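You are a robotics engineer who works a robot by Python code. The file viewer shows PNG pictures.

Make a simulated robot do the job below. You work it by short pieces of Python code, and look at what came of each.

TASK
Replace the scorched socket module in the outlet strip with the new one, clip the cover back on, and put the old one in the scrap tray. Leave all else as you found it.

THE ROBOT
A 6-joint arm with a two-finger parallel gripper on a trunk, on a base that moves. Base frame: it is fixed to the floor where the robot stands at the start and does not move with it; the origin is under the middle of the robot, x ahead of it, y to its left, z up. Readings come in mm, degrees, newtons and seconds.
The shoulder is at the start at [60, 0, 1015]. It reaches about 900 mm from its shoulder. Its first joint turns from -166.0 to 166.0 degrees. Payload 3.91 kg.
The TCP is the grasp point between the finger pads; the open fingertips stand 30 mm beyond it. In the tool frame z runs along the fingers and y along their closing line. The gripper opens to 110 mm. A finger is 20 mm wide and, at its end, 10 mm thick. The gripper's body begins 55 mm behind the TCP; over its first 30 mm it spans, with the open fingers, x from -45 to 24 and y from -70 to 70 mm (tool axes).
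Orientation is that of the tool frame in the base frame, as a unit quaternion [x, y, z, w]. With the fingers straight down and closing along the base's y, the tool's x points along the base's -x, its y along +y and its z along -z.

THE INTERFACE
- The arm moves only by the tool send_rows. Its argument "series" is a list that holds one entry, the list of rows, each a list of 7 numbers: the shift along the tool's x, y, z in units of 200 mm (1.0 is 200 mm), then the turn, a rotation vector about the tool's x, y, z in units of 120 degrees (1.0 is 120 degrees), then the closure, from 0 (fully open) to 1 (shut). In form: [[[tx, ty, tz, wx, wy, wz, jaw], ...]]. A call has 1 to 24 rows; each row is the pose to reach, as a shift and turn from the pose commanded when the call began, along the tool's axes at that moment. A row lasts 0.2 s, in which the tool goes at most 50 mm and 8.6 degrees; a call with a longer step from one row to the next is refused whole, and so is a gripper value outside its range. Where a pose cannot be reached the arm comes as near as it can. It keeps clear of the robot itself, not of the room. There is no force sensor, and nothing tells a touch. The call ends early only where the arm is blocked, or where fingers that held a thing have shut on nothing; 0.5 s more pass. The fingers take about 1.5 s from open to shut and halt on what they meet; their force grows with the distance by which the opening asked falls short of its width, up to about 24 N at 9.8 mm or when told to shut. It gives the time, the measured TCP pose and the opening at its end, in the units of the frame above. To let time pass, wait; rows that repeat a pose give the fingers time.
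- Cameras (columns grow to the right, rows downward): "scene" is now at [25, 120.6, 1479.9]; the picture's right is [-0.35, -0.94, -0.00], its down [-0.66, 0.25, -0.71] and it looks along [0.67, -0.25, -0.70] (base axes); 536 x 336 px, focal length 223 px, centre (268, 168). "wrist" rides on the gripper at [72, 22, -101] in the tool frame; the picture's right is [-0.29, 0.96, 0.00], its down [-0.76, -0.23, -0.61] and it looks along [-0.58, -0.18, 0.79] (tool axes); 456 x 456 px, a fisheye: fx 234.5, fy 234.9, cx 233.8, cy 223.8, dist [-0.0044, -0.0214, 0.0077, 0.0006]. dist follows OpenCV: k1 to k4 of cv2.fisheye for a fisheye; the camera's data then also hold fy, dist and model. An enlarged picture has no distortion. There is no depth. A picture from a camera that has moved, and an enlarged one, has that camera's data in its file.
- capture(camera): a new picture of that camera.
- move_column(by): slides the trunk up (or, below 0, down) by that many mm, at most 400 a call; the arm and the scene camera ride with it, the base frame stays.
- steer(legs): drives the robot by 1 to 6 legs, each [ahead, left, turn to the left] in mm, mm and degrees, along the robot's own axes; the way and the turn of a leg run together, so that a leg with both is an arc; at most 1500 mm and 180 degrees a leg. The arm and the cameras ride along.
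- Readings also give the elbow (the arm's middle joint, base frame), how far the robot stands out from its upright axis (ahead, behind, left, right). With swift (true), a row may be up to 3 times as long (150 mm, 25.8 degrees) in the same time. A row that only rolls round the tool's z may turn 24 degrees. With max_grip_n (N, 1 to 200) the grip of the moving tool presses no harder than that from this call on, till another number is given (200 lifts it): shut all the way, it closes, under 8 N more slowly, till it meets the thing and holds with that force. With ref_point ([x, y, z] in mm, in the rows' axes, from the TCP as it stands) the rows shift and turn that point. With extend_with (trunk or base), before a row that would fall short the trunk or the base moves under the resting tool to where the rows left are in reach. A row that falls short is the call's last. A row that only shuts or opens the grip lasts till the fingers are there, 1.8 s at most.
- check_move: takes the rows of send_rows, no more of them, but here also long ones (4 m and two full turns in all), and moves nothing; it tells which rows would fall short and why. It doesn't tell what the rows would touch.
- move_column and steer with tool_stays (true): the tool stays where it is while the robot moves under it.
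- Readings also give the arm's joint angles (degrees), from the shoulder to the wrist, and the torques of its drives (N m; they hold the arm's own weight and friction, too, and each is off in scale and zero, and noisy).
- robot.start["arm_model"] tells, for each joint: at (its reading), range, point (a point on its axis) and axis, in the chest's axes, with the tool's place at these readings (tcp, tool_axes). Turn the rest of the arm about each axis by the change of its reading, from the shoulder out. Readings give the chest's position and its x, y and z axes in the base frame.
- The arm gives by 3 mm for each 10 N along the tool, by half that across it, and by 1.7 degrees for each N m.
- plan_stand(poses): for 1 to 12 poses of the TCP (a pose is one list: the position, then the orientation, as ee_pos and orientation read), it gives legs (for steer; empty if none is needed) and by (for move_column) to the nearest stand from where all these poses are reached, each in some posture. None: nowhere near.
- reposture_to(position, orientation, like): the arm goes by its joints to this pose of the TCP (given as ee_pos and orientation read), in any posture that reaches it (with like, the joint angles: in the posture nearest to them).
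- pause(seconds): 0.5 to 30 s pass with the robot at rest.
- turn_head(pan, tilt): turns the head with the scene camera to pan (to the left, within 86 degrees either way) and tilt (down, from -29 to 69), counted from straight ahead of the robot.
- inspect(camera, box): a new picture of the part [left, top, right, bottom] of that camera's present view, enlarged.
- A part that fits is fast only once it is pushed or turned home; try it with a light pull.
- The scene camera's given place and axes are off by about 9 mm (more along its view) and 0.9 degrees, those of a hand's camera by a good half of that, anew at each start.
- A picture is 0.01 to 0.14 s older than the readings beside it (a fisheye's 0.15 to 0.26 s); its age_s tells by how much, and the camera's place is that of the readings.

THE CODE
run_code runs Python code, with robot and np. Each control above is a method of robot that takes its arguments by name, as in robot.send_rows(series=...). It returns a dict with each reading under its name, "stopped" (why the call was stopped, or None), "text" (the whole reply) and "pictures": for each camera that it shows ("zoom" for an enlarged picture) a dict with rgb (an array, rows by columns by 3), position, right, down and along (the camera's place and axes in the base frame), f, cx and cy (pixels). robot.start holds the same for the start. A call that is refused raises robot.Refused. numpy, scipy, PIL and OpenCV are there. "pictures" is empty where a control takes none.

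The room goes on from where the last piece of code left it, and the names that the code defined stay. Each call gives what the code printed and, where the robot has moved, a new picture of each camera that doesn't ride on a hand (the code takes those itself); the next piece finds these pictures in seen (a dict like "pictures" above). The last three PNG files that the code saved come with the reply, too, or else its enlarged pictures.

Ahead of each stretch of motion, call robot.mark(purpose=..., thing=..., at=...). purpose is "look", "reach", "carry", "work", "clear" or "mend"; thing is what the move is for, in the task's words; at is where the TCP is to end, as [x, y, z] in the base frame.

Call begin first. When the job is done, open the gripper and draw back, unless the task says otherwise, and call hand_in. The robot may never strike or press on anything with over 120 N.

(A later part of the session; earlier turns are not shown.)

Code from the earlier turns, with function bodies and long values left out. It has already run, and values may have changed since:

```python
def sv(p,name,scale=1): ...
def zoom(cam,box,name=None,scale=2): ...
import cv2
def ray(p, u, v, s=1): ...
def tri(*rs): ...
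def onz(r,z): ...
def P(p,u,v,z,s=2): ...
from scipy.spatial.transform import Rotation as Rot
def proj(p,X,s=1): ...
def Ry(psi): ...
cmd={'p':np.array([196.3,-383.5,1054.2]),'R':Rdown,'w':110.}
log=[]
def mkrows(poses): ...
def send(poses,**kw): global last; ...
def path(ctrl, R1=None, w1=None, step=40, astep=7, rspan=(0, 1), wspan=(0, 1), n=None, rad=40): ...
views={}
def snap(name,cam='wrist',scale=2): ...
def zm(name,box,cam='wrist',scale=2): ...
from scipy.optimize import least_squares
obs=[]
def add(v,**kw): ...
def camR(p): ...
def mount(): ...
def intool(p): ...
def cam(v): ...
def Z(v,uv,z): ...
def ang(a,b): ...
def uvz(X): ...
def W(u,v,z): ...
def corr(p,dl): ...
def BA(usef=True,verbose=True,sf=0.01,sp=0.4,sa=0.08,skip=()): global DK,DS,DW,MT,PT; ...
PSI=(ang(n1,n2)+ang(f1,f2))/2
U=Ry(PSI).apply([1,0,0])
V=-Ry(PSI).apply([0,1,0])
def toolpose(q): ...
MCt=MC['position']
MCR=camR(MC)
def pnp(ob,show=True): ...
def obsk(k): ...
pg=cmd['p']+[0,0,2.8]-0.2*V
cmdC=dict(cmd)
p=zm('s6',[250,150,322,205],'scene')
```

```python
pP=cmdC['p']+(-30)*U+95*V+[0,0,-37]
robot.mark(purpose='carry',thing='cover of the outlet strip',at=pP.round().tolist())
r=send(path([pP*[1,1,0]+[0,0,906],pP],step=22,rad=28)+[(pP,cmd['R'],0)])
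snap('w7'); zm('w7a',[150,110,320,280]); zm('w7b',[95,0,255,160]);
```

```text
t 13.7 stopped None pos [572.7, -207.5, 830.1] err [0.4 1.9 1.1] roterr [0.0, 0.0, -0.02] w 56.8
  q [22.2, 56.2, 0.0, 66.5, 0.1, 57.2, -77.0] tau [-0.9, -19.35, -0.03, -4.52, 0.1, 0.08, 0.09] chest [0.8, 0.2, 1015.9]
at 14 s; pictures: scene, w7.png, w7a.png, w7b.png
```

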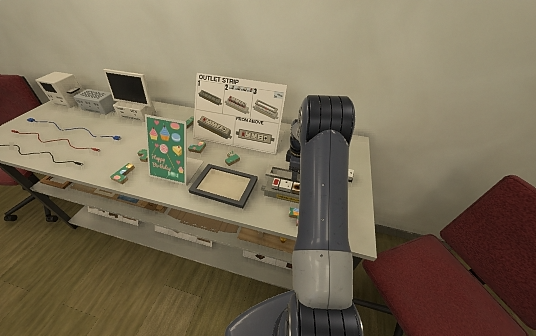

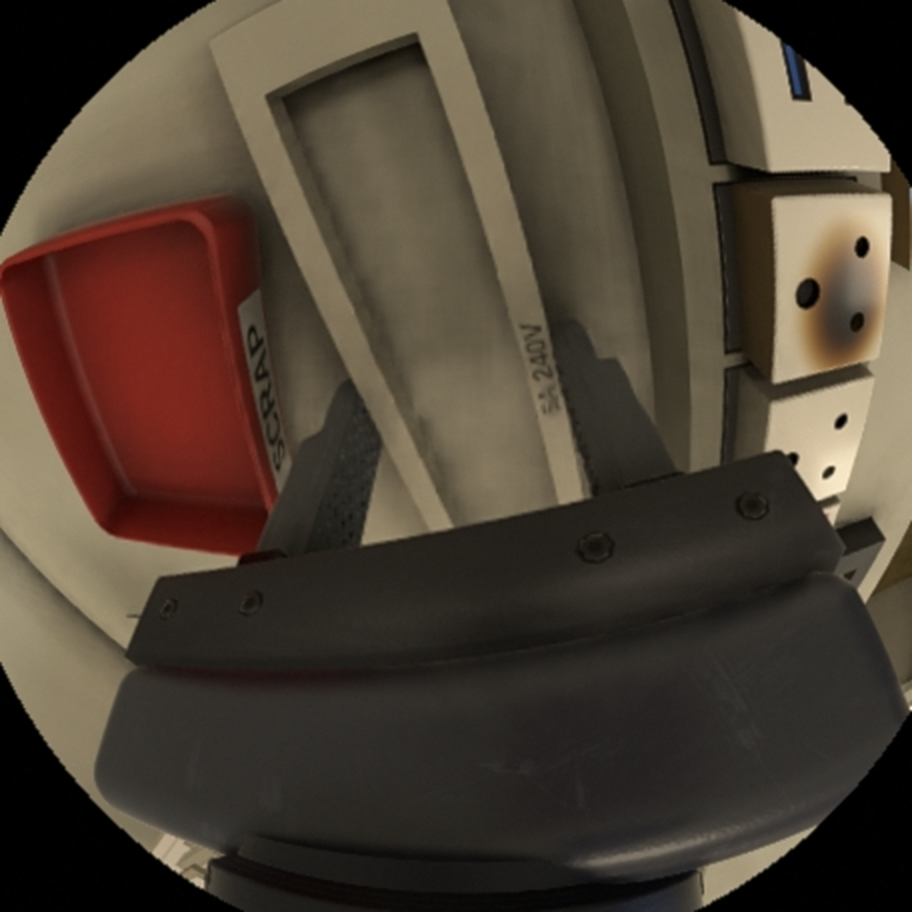

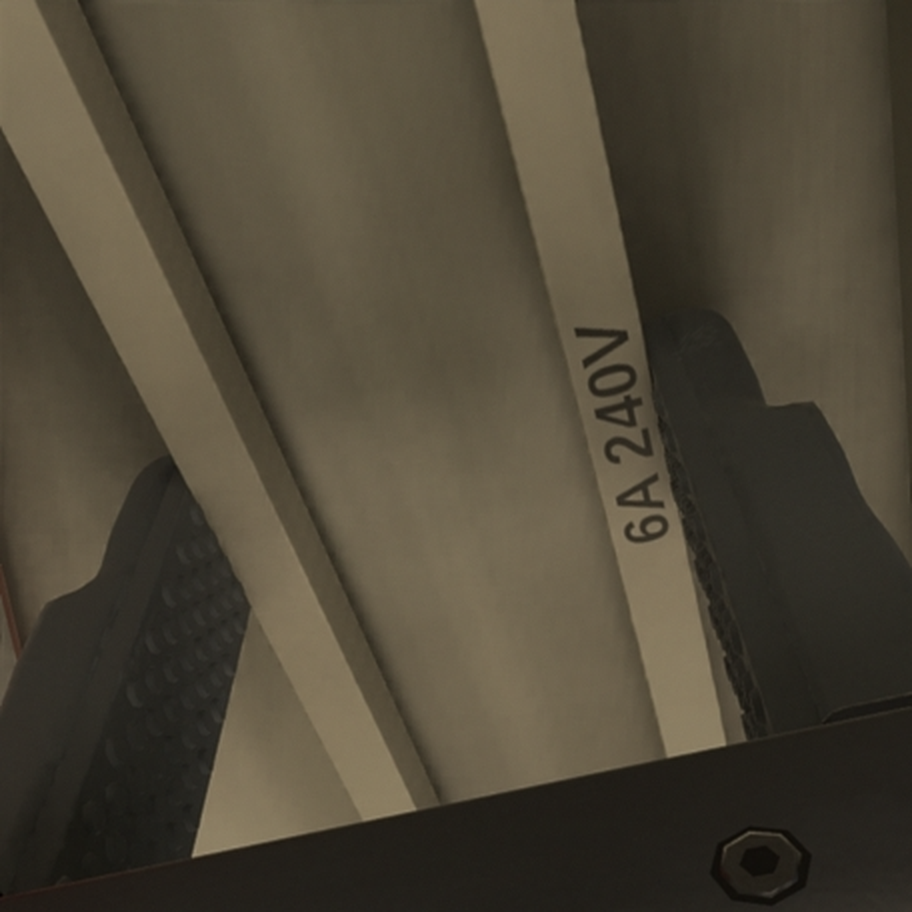

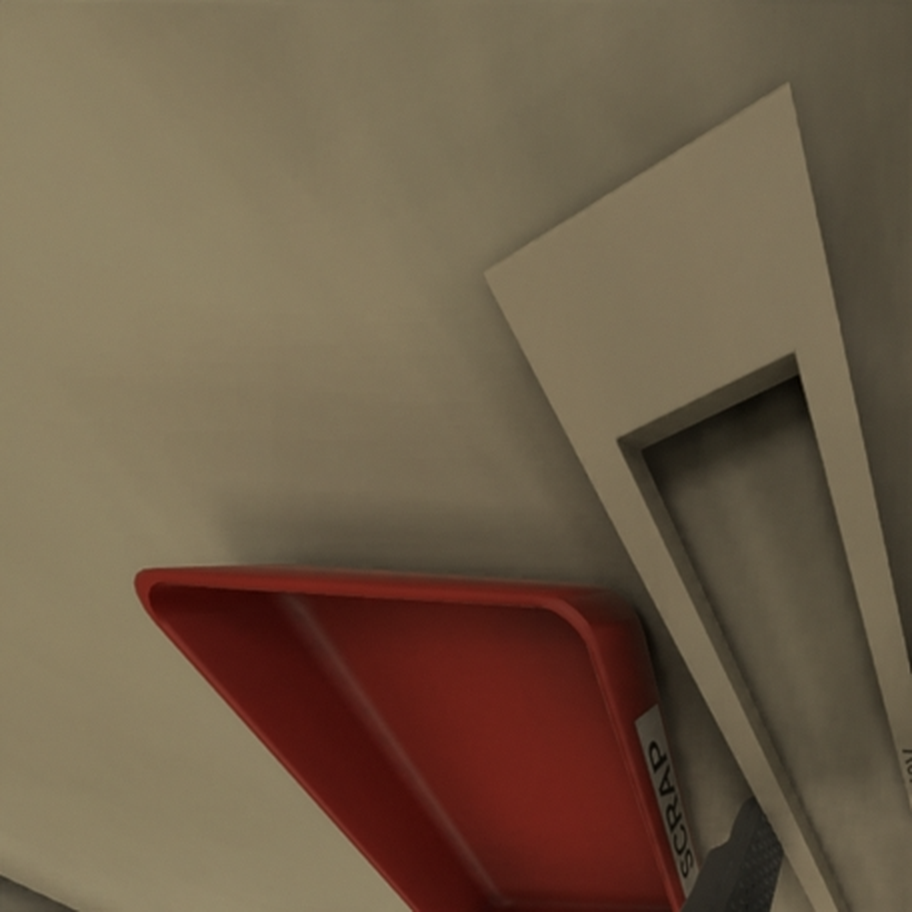

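```python
zm('w7c',[335,75,455,205]); zm('w7d',[345,160,445,260]); zm('w7e',[340,65,400,125]); cmdP=dict(cmd)
```

```text
at 14 s; pictures: w7c.png, w7d.png, w7e.png
```

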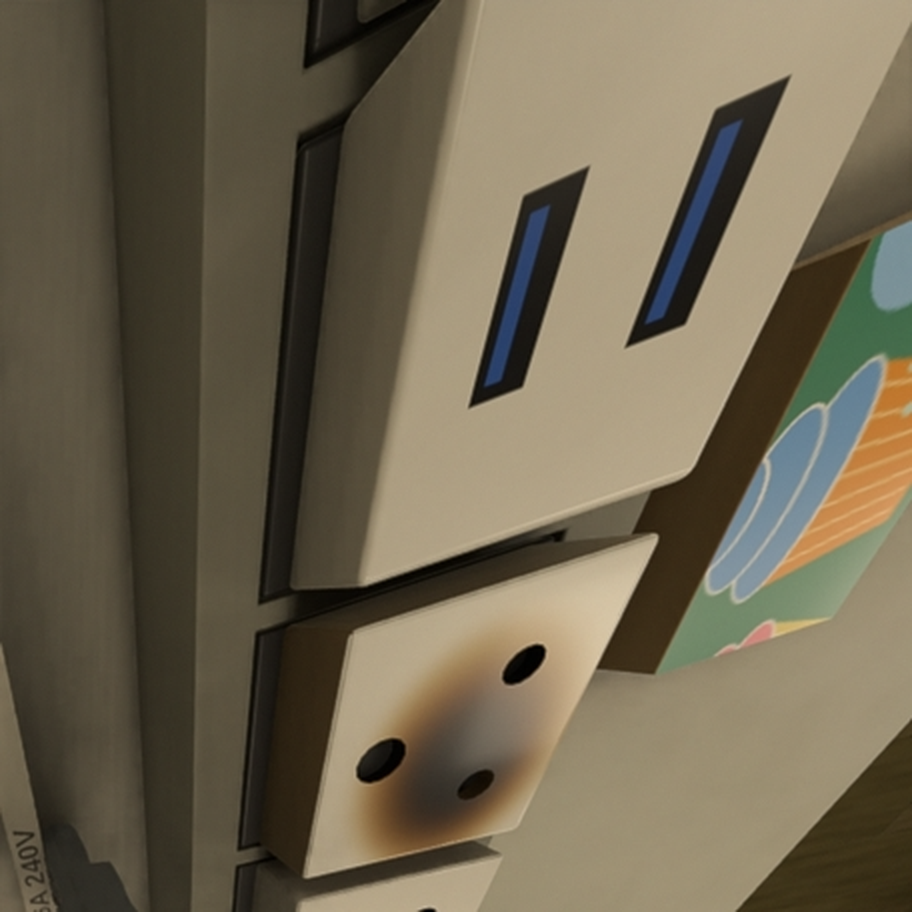

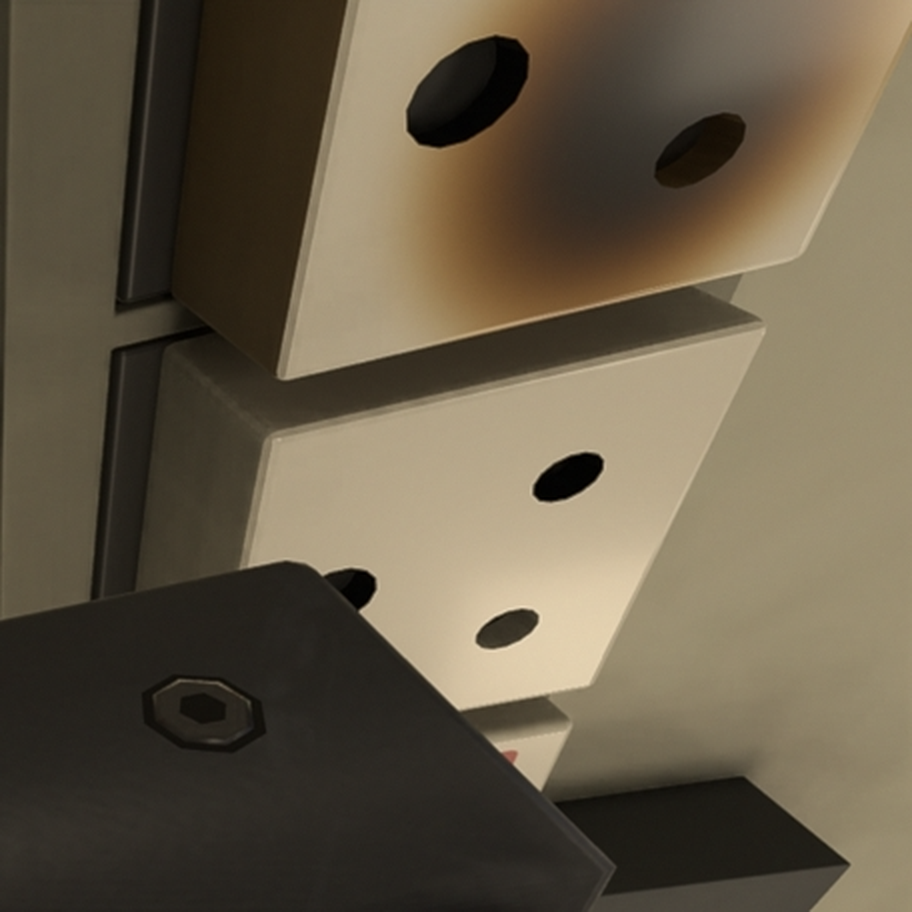

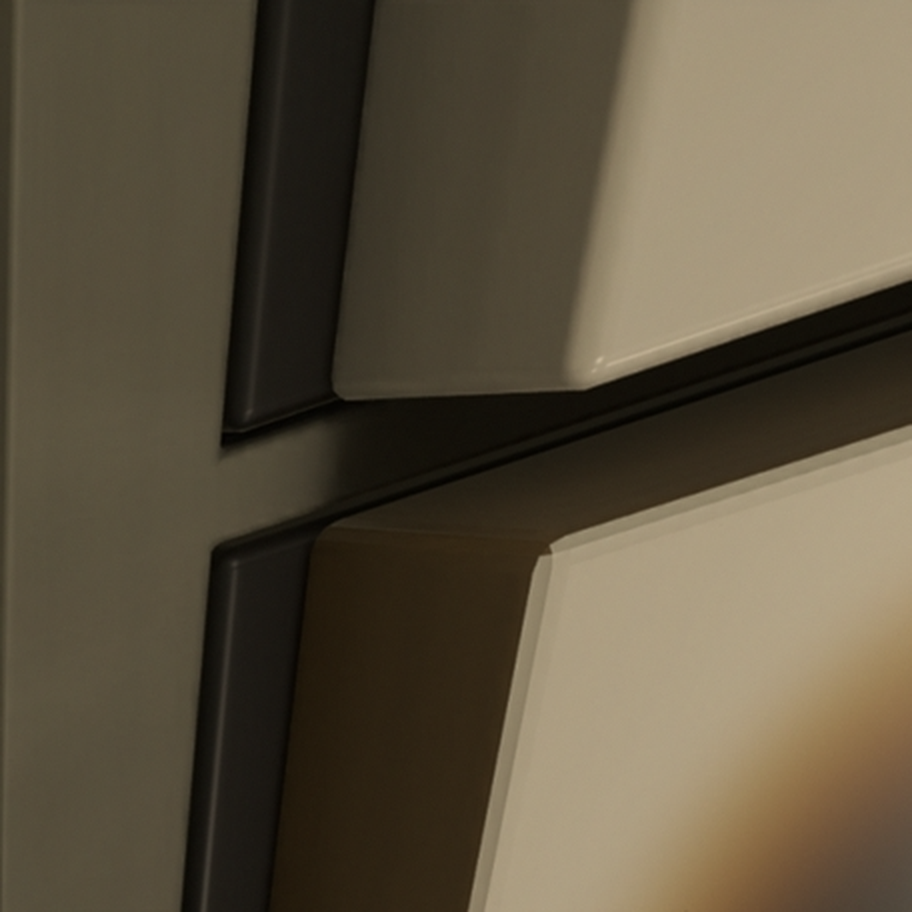

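```python
add('w7c',oE=(381,760),oR=(524,664.5),oL=(475.5,784),u1=(523,196),u2=(468.5,408),u3=(685,325),u4=(792,74),pz6=(656,674),pz3=(832,618))
add('w7d',oE=(467.5,91.5),oL=(700,150),aR=(568.5,477),aL=(507,628.5))
pPm,RPm=pnp(obsk(7))
pO=W(0.9,0.7,867)
robot.mark(purpose='clear',thing='cover of the outlet strip',at=(pP+[0,0,30]).round().tolist())
r=send([(pP,cmd['R'],70)])
robot.mark(purpose='reach',thing='scorched socket module',at=pO.round().tolist())
r=send(path([pP*[1,1,0]+[0,0,908],pO*[1,1,0]+[0,0,908],pO],w1=54,wspan=(0.3,0.7),step=25,rad=22)+[(pO,cmd['R'],54)])
snap('w9'); zm('w9a',[150,110,320,280]); zm('w9b',[95,0,255,160]);
```

```text
tool uvz [-25.3, 96.86, 834.03] rot about u,v,z [0.15, 0.04, -0.14] cmd uvz [-23.99, 95.74, 829.03] rms 1.8
t 14.3 stopped None pos [571.8, -208.5, 829.8] err [-0.5  0.9  0.8] roterr [0.0, 0.0, -0.02] w 70.1
  q [22.3, 56.2, 0.0, 66.5, 0.0, 57.2, -77.1] tau [-0.25, -18.96, -0.31, -4.68, 0.06, 0.06, 0.05] chest [0.8, 0.3, 1015.8]
t 16.7 stopped None pos [479.2, -172.9, 866.3] err [-1.1  1.8 -0.7] roterr [-0.1, -0.05, -0.02] w 53.8
  q [22.5, 40.7, 0.0, 89.1, -0.1, 50.0, -77.2] tau [-0.65, -16.55, 0.36, -4.58, 0.08, 0.07, 0.09] chest [0.6, 0.3, 1015.8]
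at 17 s; pictures: scene, w9.png, w9a.png, w9b.png
```

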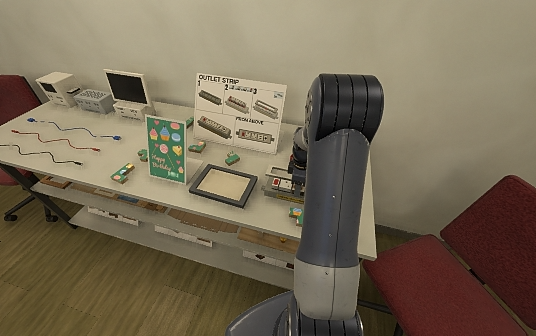

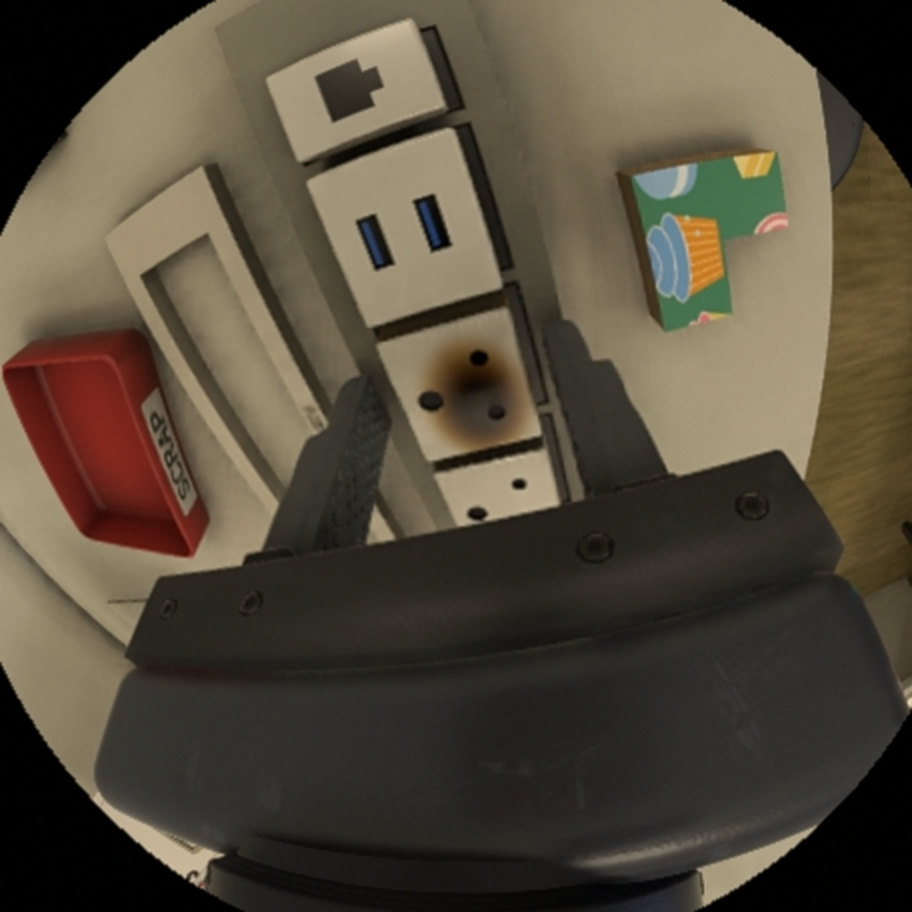

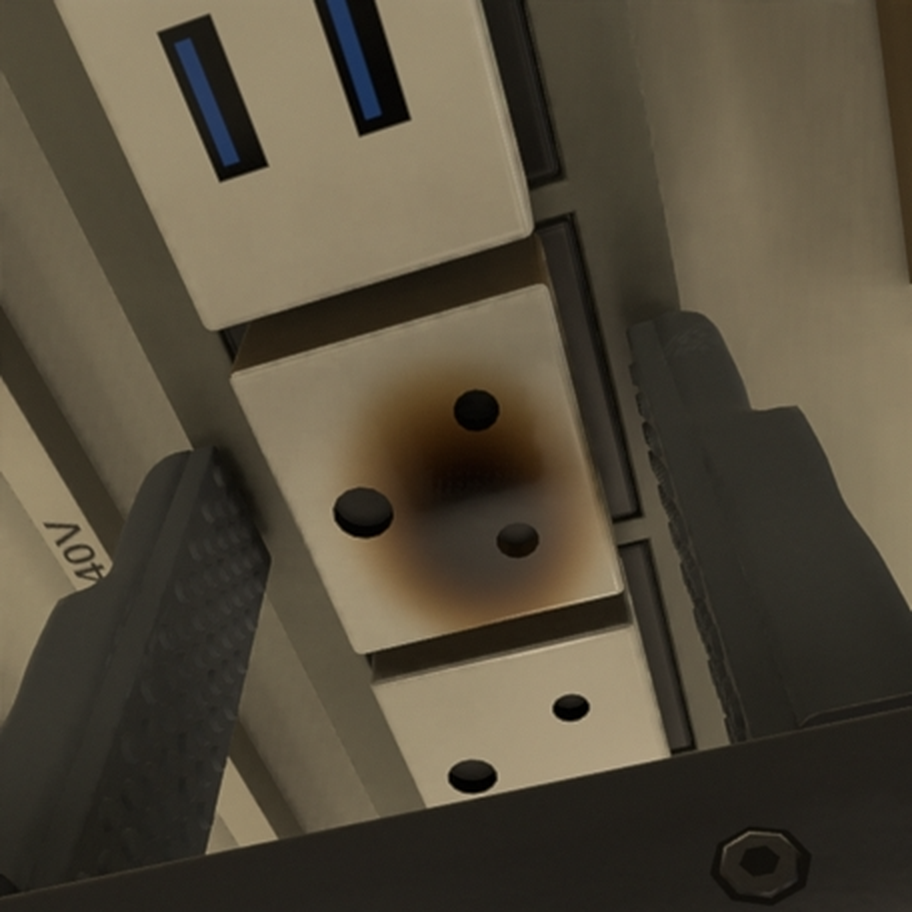

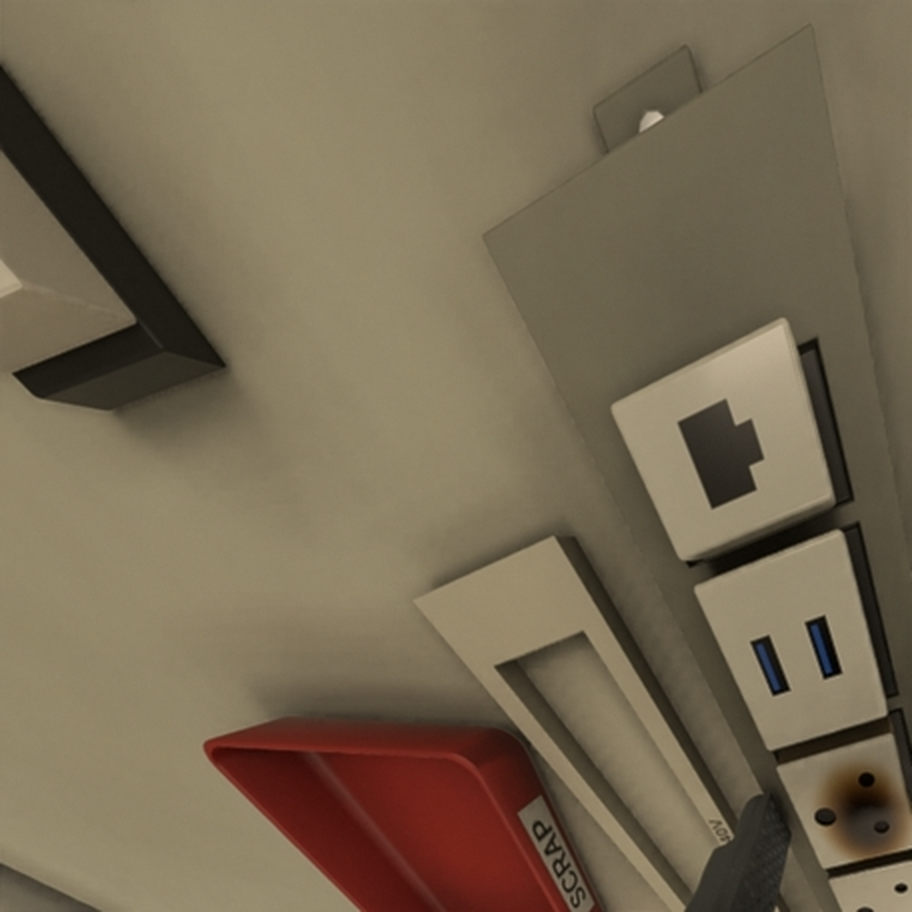

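```python
add('w9a',oE=(363.5,512.5),oR=(476.5,410),oL=(517.5,540),aR=(571,707.5),aE=(472.5,776.5),u1=(157,32),u2=(220,183),u3=(411.5,120))
add('w9b',rj1=(677,423),rj2=(712,508.5),rj3=(757,489.5),rj4=(764.5,458.5),rj5=(752,419.5),rj6=(726,399.5),btn=(811,24),btf=(481.5,237),u4=(828,616),u1=(750,642))
pnp(obsk(9))
for v,k,uv in obsk(7): print(v,k,proj(cam(v),PT[k],2)-uv, views[v]['f'])
PT0,DW0,DK0,DS0=dict(PT),DW.copy(),dict(DK),DS.copy()
BA(sp=0.8,sa=0.12)
BA(sp=0.8,sa=0.12,sf=2)
```

```text
tool uvz [0.03, 1.08, 868.67] rot about u,v,z [0.1, 0.09, 0.01] cmd uvz [0.9, 0.7, 867.0] rms 0.71
w7c oE [-1.   0.6] 221.5
w7c oR [-0.6 -0.3] 221.5
w7c oL [-0.5  0.4] 221.5
w7c u1 [ 3.2 -2.4] 221.5
w7c u2 [ 4.2 -2.6] 221.5
w7c u3 [-5.4  3. ] 221.5
w7c u4 [-0.2  0.4] 221.5
w7c pz6 [0.5 0.3] 221.5
w7c pz3 [ 1.  -1.1] 221.5
w7d oE [-1.7  0.8] 543.0
w7d oL [-1.5  0.6] 543.0
w7d aR [ 0.5 -0.4] 543.0
w7d aL [2.7 0. ] 543.0
DW [0.96, 2.81, 5.15, -0.51, -0.05, 0.01, 0.0] sd [0.32, 0.39, 0.46, 0.09, 0.11, 0.08, 0.01] DS [0.88, 7.05, -3.88, -0.13, 0.04, -1.06, 0.0] f [ 9.8 30. ] cost 94.1
{0: [-0.12, 0.34, -1.06, -0.03, 0.0, -0.05, 0.0], 1: [-0.29, -0.02, 1.73, 0.06, 0.01, 0.0, 0.0], 2: [0.66, 0.87, -1.25, 0.09, 0.03, -0.1, 0.0], 3: [0.75, -0.36, -0.63, 0.02, 0.02, 0.02, 0.0], 4: [-0.57, -1.8, 0.82, -0.0, -0.01, -0.01, 0.0], 5: [-0.33, -2.25, 0.84, 0.01, -0.05, 0.04, 0.0], 6: [0.5, -0.8, 2.15, -0.01, 0.02, 0.02, 0.0], 7: [0.24, 3.64, -2.07, -0.14, -0.0, 0.1, 0.0], 9: [-0.86, 0.59, -0.46, -0.04, -0.05, 0.08, 0.0]}
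big []
  oE [ 487.9 -179.6  849.5] btn [ 374.9 -263.1  831.5] ctn [ 382.3 -261.1  843.6] cover w 58.031705547211985 sd [0.3 0.3 0.7]

DW [0.78, 2.61, 4.33, -0.58, 0.0, 0.04, 0.55] sd [0.33, 0.41, 0.64, 0.1, 0.11, 0.08, 0.3] DS [1.25, 6.48, -6.68, -0.16, 0.07, -1.04, 0.61] f [ 9.8 30. ] cost 92.4
{0: [0.09, 0.29, -1.05, -0.02, 0.03, -0.05, 0.0], 1: [-0.42, -0.03, 1.41, 0.08, 0.0, -0.0, 0.0], 2: [0.48, 0.76, -1.29, 0.1, 0.05, -0.1, 0.0], 3: [0.69, -0.32, -0.59, 0.02, 0.02, 0.02, 0.0], 4: [-0.62, -1.76, 0.87, -0.01, -0.01, -0.0, 0.0], 5: [-0.38, -2.21, 0.88, 0.01, -0.06, 0.05, 0.0], 6: [0.41, -0.87, 2.13, -0.01, 0.02, 0.02, 0.0], 7: [0.59, 3.61, -1.92, -0.16, -0.0, 0.09, 0.0], 9: [-0.91, 0.6, -0.43, -0.04, -0.05, 0.08, 0.0]}
big []
  oE [ 487.7 -179.8  850. ] btn [ 375.  -263.1  832.1] ctn [ 382.3 -261.1  844.2] cover w 57.85137679550333 sd [0.3 0.3 0.8]
at 17 s; pictures: none, as the robot has not moved
```

```python
PT,DW,DK,DS=dict(PT0),DW0.copy(),dict(DK0),DS0.copy()
def track(src,dst,names=None,half=14,srch=40,guess=None,store=True):
    A=cv2.cvtColor(views[src]['rgb'],cv2.COLOR_RGB2GRAY).astype(np.float32); B=cv2.cvtColor(views[dst]['rgb'],cv2.COLOR_RGB2GRAY).astype(np.float32)
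    out={}
    for v,k,uv in list(obs):
        if v!=src or (names and k not in names): continue
        h=half+6 if k[0] in 'oan' and len(k)==2 else half-5
        c_=uv/2-0.5; g=c_ if guess is None else guess(k)/2-0.5
        if min(g)<5 or max(g)>450: continue
        T=cv2.getRectSubPix(A,(2*h+1,2*h+1),tuple(map(float,c_))); g=np.round(g)
        S=cv2.getRectSubPix(B,(2*(h+srch)+1,)*2,tuple(map(float,g)))
        M=cv2.matchTemplate(S,T,cv2.TM_CCOEFF_NORMED); _,mx,_,(x,y)=cv2.minMaxLoc(M)
        if mx<0.85 or not(0<x<2*srch and 0<y<2*srch): continue
        sub=lambda a,b,c:(a-c)/(2*(a-2*b+c))
        q=g+[x-srch+sub(*M[y,x-1:x+2]),y-srch+sub(*M[y-1:y+2,x])]
        out[k]=(q+0.5)*2
    if store: add(dst,**out)
    return out
def pause(s=0.5):
    r=robot.pause(seconds=s); log.append((dict(cmd),{k:v for k,v in r.items() if k!='pictures'})); print(r['time'],r['ee_pos'],r['orientation'],r['width'])
zm('w9c',[150,110,320,280]); print(views['w9a']['age_s'],views['w9c']['age_s'],track('w9a','w9c',srch=12,store=False))
pause()
zm('w10a',[150,110,320,280]); zm('w10b',[95,0,255,160]);
print(track('w9a','w10a',srch=12)); track('w9b','w10b',srch=12); pnp(obsk(10))
import os
for f in ('w9c.png','w10a.png','w10b.png'): os.remove(f)
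```

```text
0.239 0.239 {'oE': array([363.5, 512.5]), 'oR': array([476.6, 409.9]), 'oL': array([517.4, 540. ]), 'aR': array([571. , 707.4]), 'aE': array([472.4, 776.5]), 'u1': array([157.1,  32. ]), 'u2': array([220. , 183.1]), 'u3': array([411.4, 120. ])}
17.2 [479.3, -173.1, 866.7] [-0.46, 0.888, -0.001, 0.0] 53.8
{'oE': array([357.1, 525.5]), 'oR': array([472.6, 421.4]), 'oL': array([514.9, 553.8]), 'aR': array([569.2, 721.9]), 'u1': array([144. ,  36.7]), 'u2': array([209.3, 191. ]), 'u3': array([405. , 126.8])}
tool uvz [-0.28, 0.64, 865.49] rot about u,v,z [-0.02, 0.03, 0.03] cmd uvz [0.9, 0.7, 867.0] rms 0.76
at 17 s; pictures: scene, 073_zoom.png, 075_zoom.png, 076_zoom.png
```

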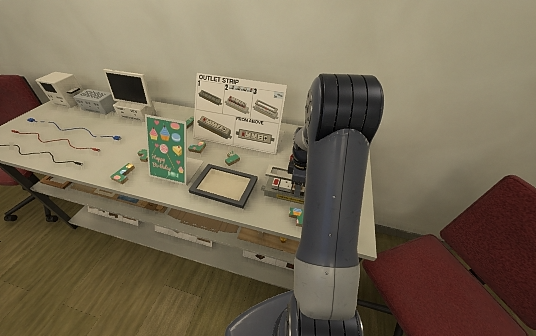

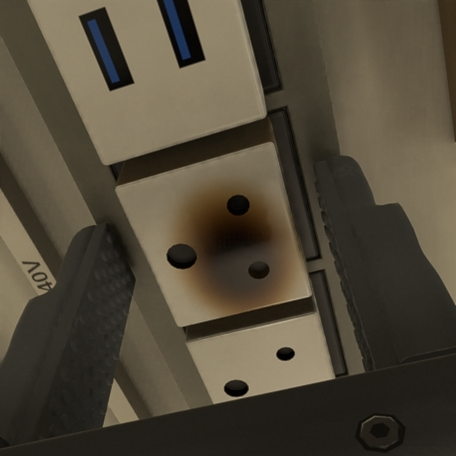

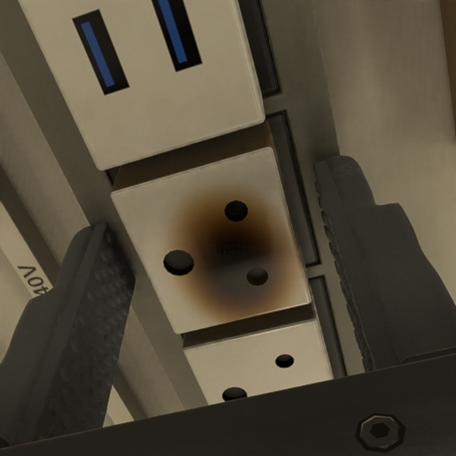

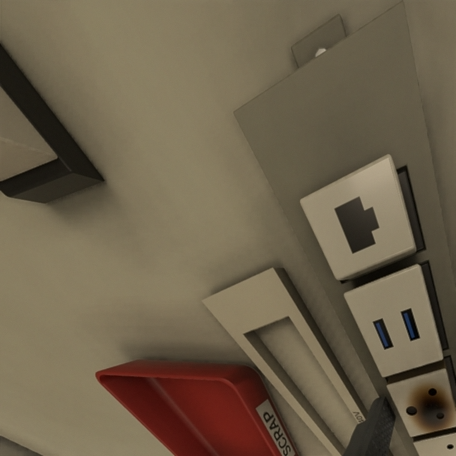

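```python
r=send([(pO,cmd['R'],0),(pO,cmd['R'],0)])
zm('w11a',[150,110,320,280]); zm('w11b',[95,0,255,160]); zm('w11c',[180,135,290,245]);
track('w10a','w11a',srch=12); track('w10b','w11b',srch=12); pOm,ROm=pnp(obsk(11))
assert 33<r['width']<39.5
robot.mark(purpose='work',thing='scorched socket module',at=(pO+[0,0,48]).round().tolist())
r=send([(pO+[0,0,h],cmd['R'],0) for h in (1.5,3.5,6,9,12,16,21,28,36,43,48)])
snap('w12'); zm('w12a',[150,110,320,280]);
```

```text
t 18.2 stopped None pos [479.2, -174.5, 868.2] err [-1.1  0.2  1.2] roterr [-0.11, 0.2, -0.12] w 37.0
  q [22.5, 40.7, 0.0, 89.0, -0.1, 50.3, -77.2] tau [0.43, -15.87, 0.06, -5.24, -0.21, -0.26, 0.07] chest [0.4, 0.6, 1015.8]
tool uvz [-0.46, 0.0, 865.98] rot about u,v,z [-0.14, -0.02, 0.0] cmd uvz [0.9, 0.7, 867.0] rms 0.73
t 20.9 stopped None pos [479.8, -173.6, 915.9] err [-0.5  1.1  0.9] roterr [-0.11, 0.2, -0.12] w 37.0
  q [22.4, 35.6, 0.0, 87.1, -0.1, 57.3, -77.1] tau [-1.14, -15.8, 0.07, -5.42, 0.07, 0.17, 0.14] chest [0.6, 0.3, 1015.8]
at 21 s; pictures: scene, w11c.png, w12.png, w12a.png
```

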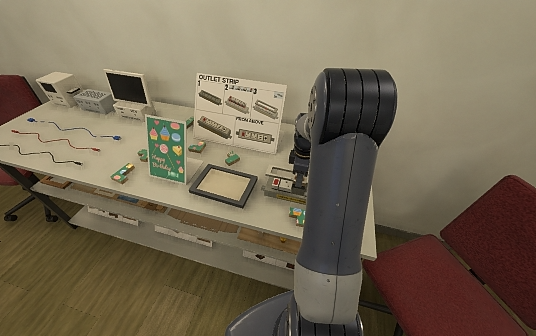

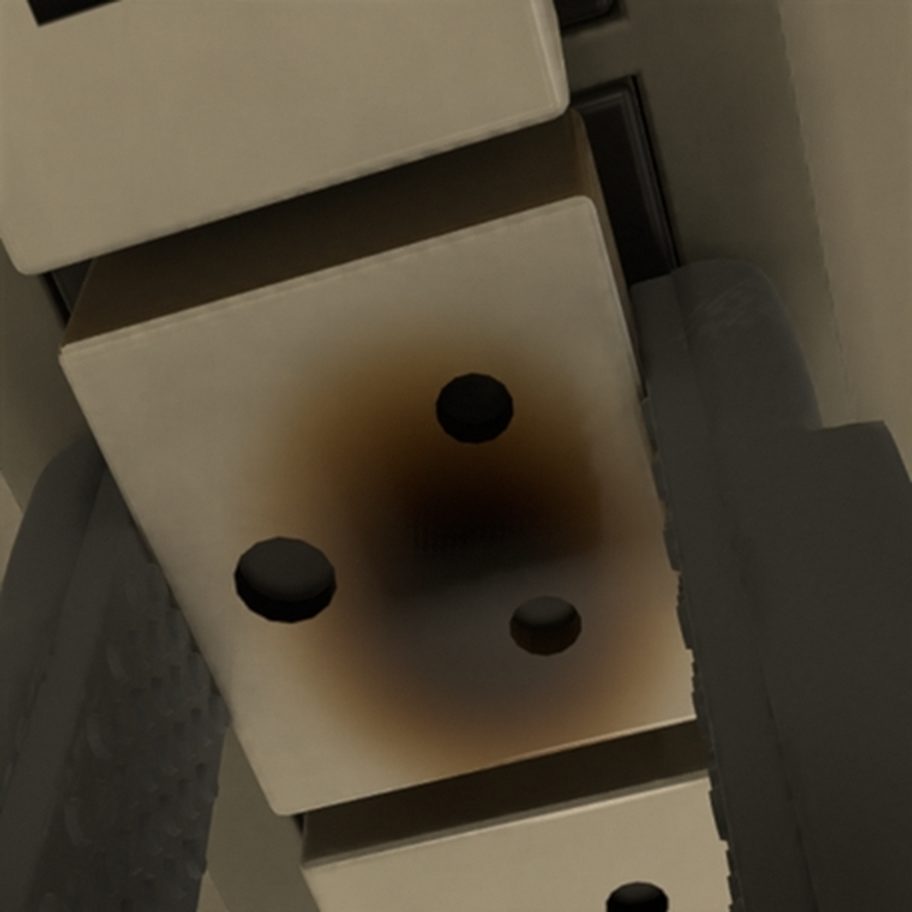

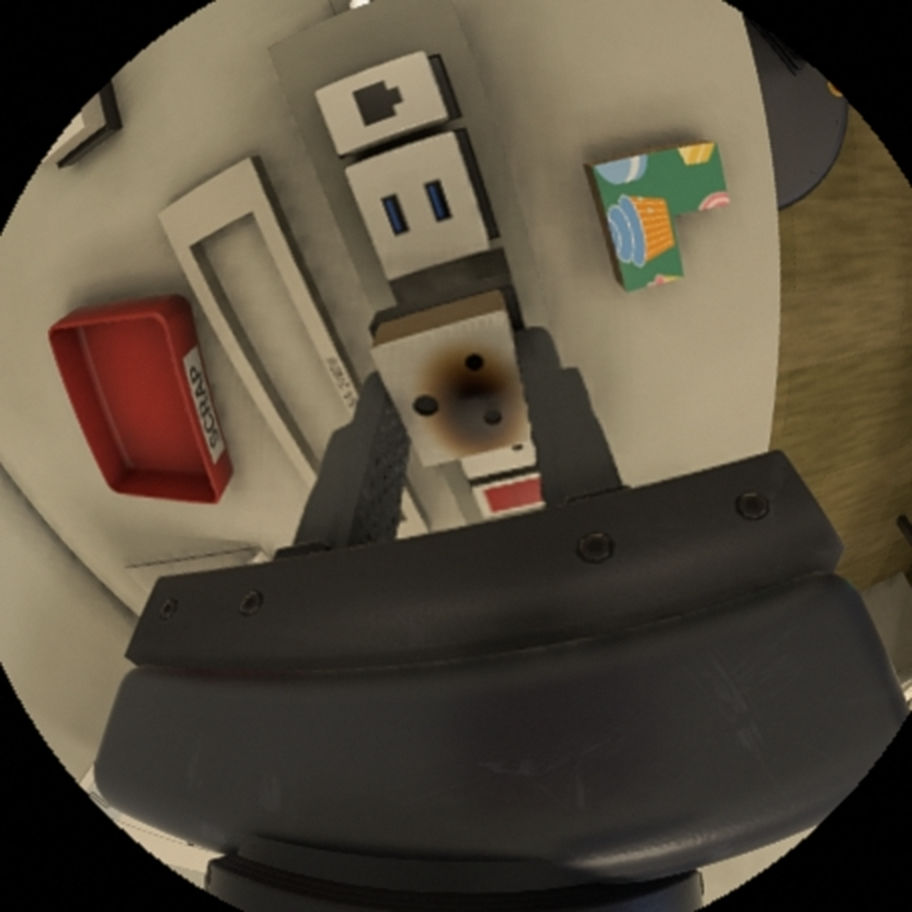

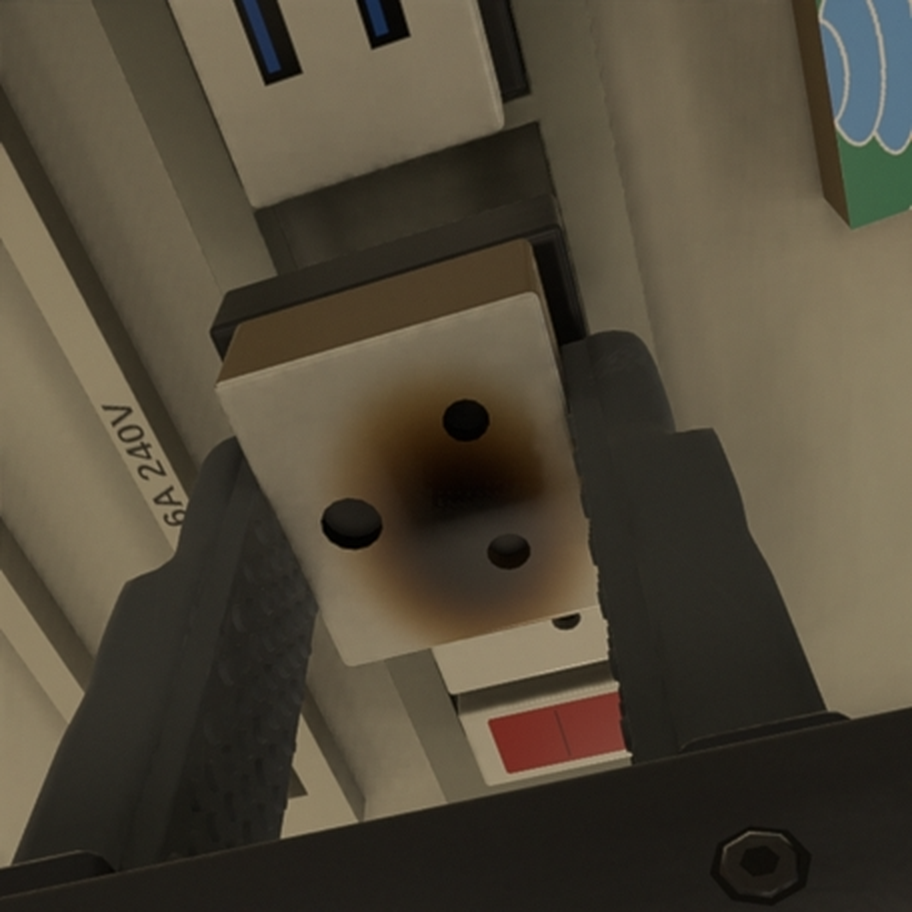

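```python
zm('w12c',[180,135,290,245]); os.remove('w12c.png')
pT=W(8.5,201,847.3)
robot.mark(purpose='carry',thing='scorched socket module',at=pT.round().tolist())
r=send(path([pT*[1,1,0]+[0,0,912],pT],Ry(35.2),rspan=(0.1,0.75),step=32,rad=32)+[(pT,Ry(35.2),0)]*2)
snap('w13');
```

```text
t 23.3 stopped None pos [637.9, -296.5, 848.1] err [-1.5  0.2  0.8] roterr [-0.11, -0.03, 0.18] w 37.0
  q [27.1, 70.1, 0.0, 34.4, 0.0, 75.6, -62.5] tau [-0.84, -21.06, -0.06, -5.17, 0.34, -0.13, 0.1] chest [0.6, 0.1, 1015.9]
at 23 s; pictures: scene, w13.png
```

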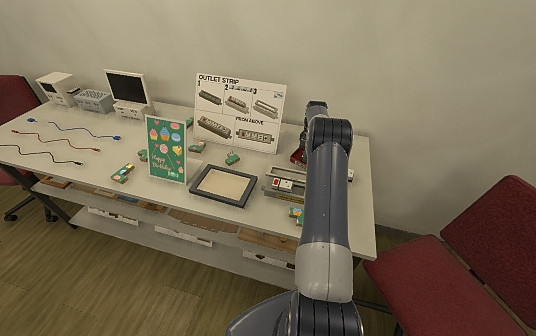

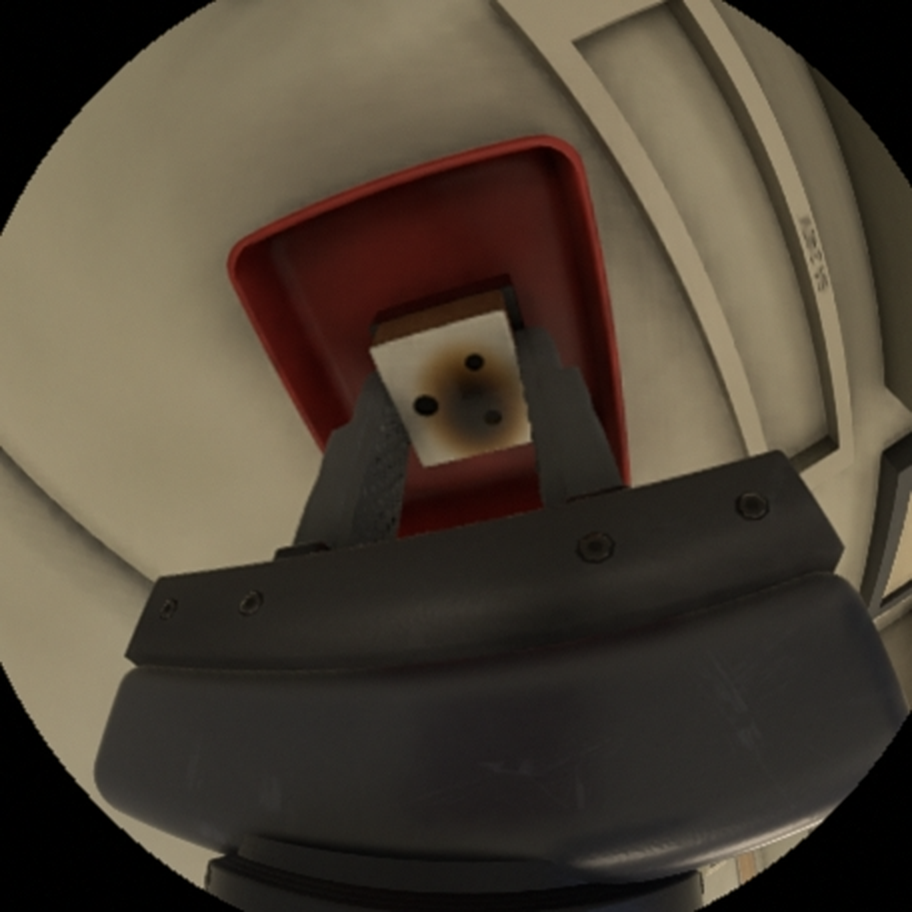

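```python
add('w6b',nE=(37,221),nR=(156.5,322.5),nL=(102,344),nb2=(361,421))
add('w9b',nb2=(226,366)); add('w5b',nb2=(226,390))
N={}
for k in ('nE','nR','nL','nb2'):
    X,e_=tri(*[ray(cam(v),*uv,2) for v,kk,uv in obs if kk==k]); N[k]=X; print(k,uvz(X),e_)
mid=(N['nR']+N['nL'])/2; cN=mid+(N['nE']-mid)*7.3/17.5
print(uvz(cN), ang(Z('w1c',(782,492),796),Z('w1c',(518,254),796)), ang(Z('w1c',(679,575),827),Z('w1c',(440,371),827)),ang(mid,N['nE']))
psiN=-41.5; pN=cN*[1,1,0]+[0.7,-1.0,844.5]
robot.mark(purpose='clear',thing='scorched socket module',at=(pT+[0,0,30]).round().tolist())
r=send([(pT,cmd['R'],52)])
robot.mark(purpose='reach',thing='new socket module',at=pN.round().tolist())
ph=pN*[1,1,0]+[0,0,868]
r=send(path([pT*[1,1,0]+[0,0,895],pN*[1,1,0]+[0,0,892],ph],Ry(psiN),56,rspan=(0.12,0.92),wspan=(0.2,0.3),step=32,astep=8,rad=22)+[(ph,Ry(psiN),56)]*3)
snap('w15'); zm('w15a',[150,110,320,280]); zm('w15c',[180,115,290,225]);
```

```text
nE [191.  153.5 826.4] [0.1, 0.2, 0.2]
nR [172.4 145.8 826.5] [0.1, 0.1, 0.2]
nL [174.5 165.  826.4] [0.1, 0.0, 0.1]
nb2 [155.9 135.3 795.1] [0.3, 0.1, 0.2, 0.3, 0.1]
[180.8 154.6 826.4] -131.4287023781106 -131.45435461259538 -131.51152089741026
t 23.9 stopped None pos [637.9, -297.0, 847.2] err [-1.5 -0.3 -0.1] roterr [0.0, 0.0, 0.18] w 52.1
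  q [27.1, 70.2, 0.0, 34.3, 0.0, 75.5, -62.5] tau [-1.02, -21.44, -0.2, -5.27, 0.29, 0.13, 0.05] chest [0.8, -0.0, 1015.8]
t 27.4 stopped None pos [501.7, -411.5, 867.7] err [-0.9 -0.  -0.3] roterr [0.08, 0.21, 0.17] w 54.9
  q [43.0, 60.1, 0.0, 50.8, 0.0, 69.3, -1.7] tau [-0.13, -22.14, 0.43, -5.62, 0.14, 0.0, 0.1] chest [1.4, -0.4, 1015.1]
at 27 s; pictures: scene, w15.png, w15a.png, w15c.png
```

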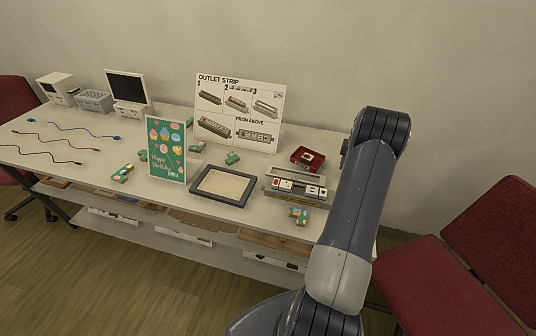

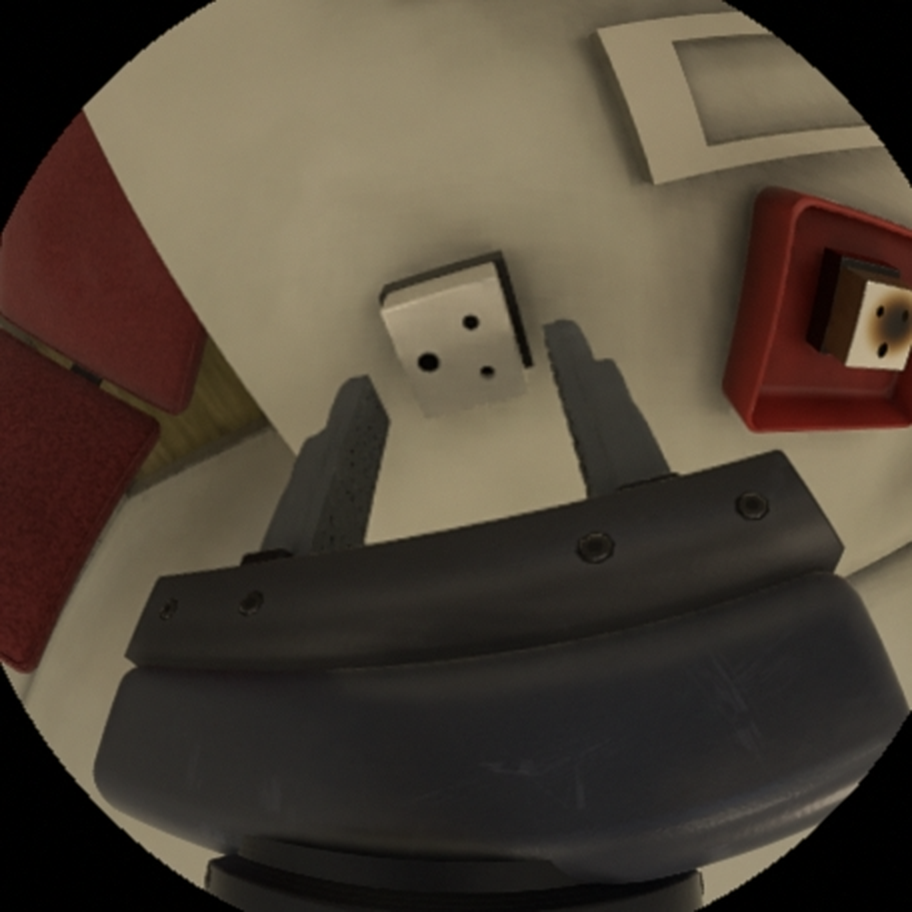

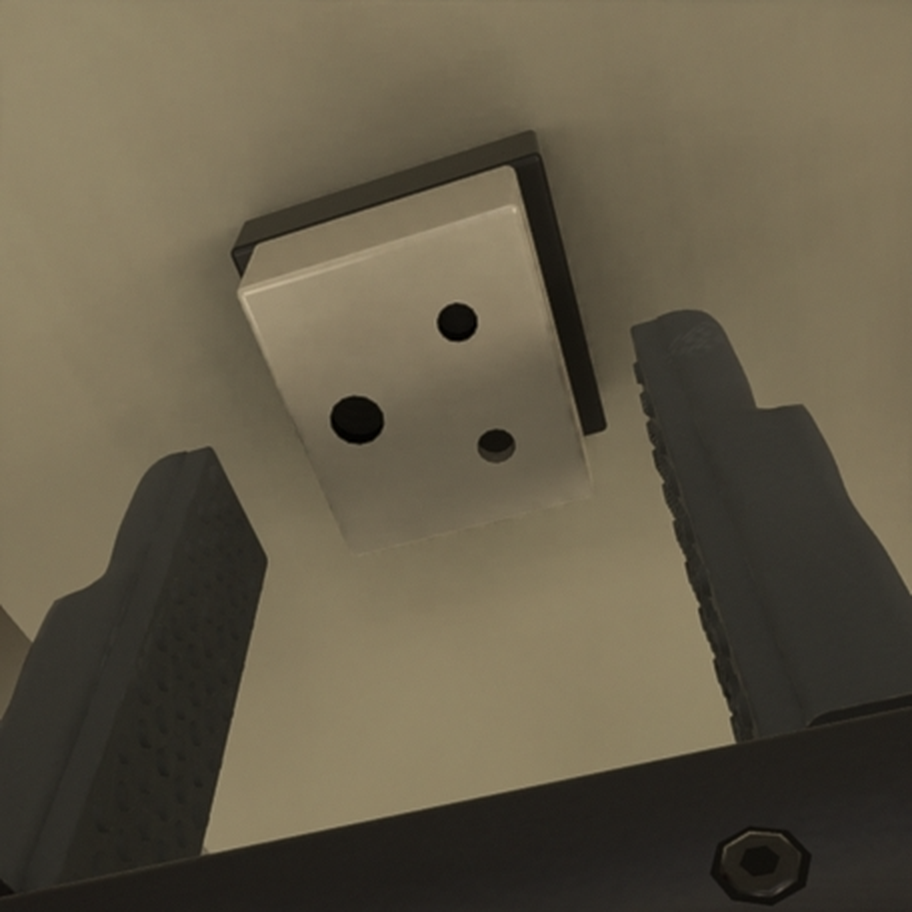

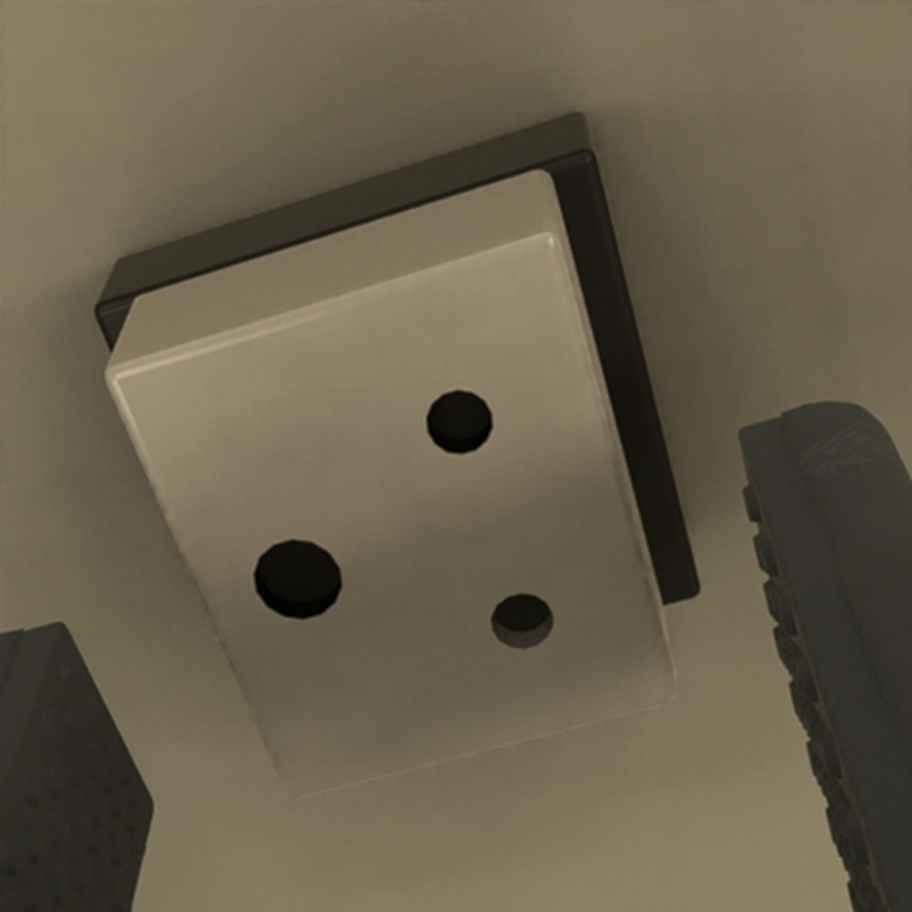

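```python
cO=W(0.2,0.35,849.4)
HM={k:Ry(PSI).inv().apply(PT['o'+k]-cO) for k in 'ERL'}
def tcam(v): 
    q=dict(views[v]); q['position']=MCt; q['right'],q['down'],q['along']=MCR.T; return q
def inhand(v,**h):
    q=tcam(v)
    f=lambda x:np.concatenate([proj(q,x[:3]+Rot.from_euler('z',x[3],degrees=True).apply(HM[k]),2)-uv for k,uv in h.items()])
    s=least_squares(f,[0,0,20,0]); print(v,'module top centre in tool',np.round(s.x,2).tolist(),'res',s.fun); return s.x
xO=inhand('w11c',E=(285,579.5),R=(474.5,408),L=(545.5,625.5))
xN=inhand('w15c',E=(298,579),R=(459.5,422),L=(522,621))
p=zm('s15',[260,140,340,205],'scene'); p['scene']=True
```

```text
w11c module top centre in tool [0.78, -0.39, 16.38, 0.06] res [ 0.2  0.1 -0.  -0.2 -0.2  0.2]
w15c module top centre in tool [2.67, -0.71, 40.34, -0.06] res [ 0. -0. -0. -0. -0.  0.]
at 27 s; pictures: s15.png
```

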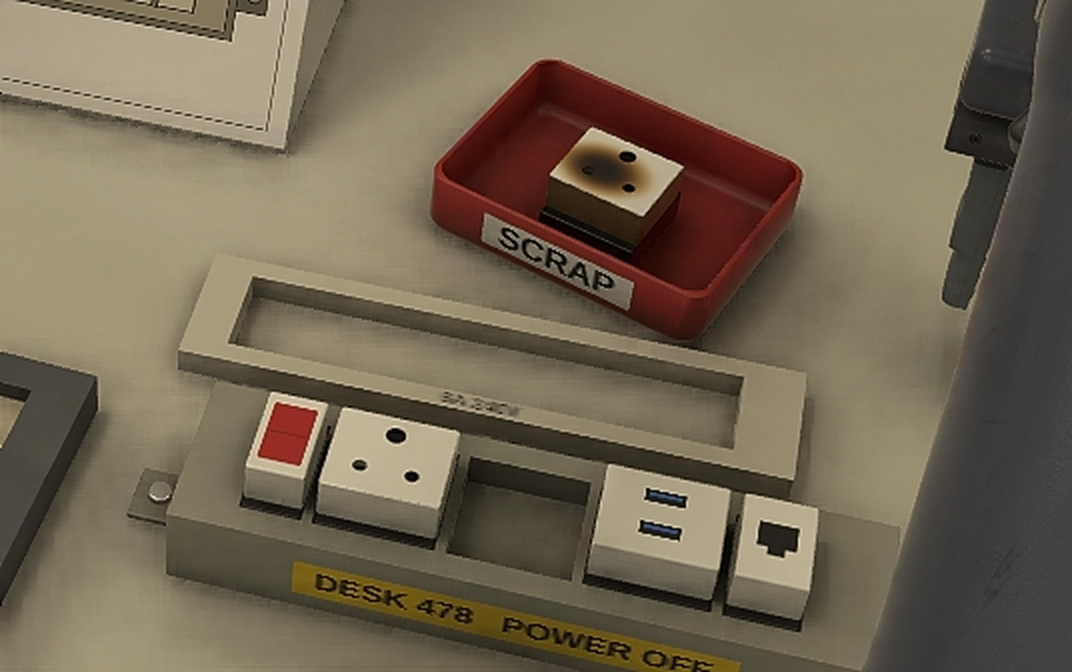

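```python
pN=cmd['p']+cmd['R'].apply(xN[:3]-xO[:3])
r=send(path([pN],step=10)+[(pN,cmd['R'],56),(pN,cmd['R'],0),(pN,cmd['R'],0)])
zm('w16c',[180,135,290,245]);
add('w11c',hE=(285,579.5),hR=(474.5,408),hL=(545.5,625.5))
def holes(v):
    o=track('w11c',v,half=36,srch=25,store=False); return inhand(v,**{k[1]:uv for k,uv in o.items()})
try: holes('w16c')
except Exception as ex: print(ex)
```

```text
t 29.4 stopped None pos [500.2, -411.2, 844.3] err [-0.8 -0.7  0.3] roterr [-0.04, -0.11, 0.17] w 37.2
  q [43.0, 61.6, 0.0, 52.6, 0.2, 65.7, -1.8] tau [-0.43, -22.11, -0.6, -5.82, 0.1, -0.01, 0.08] chest [1.4, -0.4, 1015.1]
need at least one array to concatenate
at 29 s; pictures: scene, w16c.png
```

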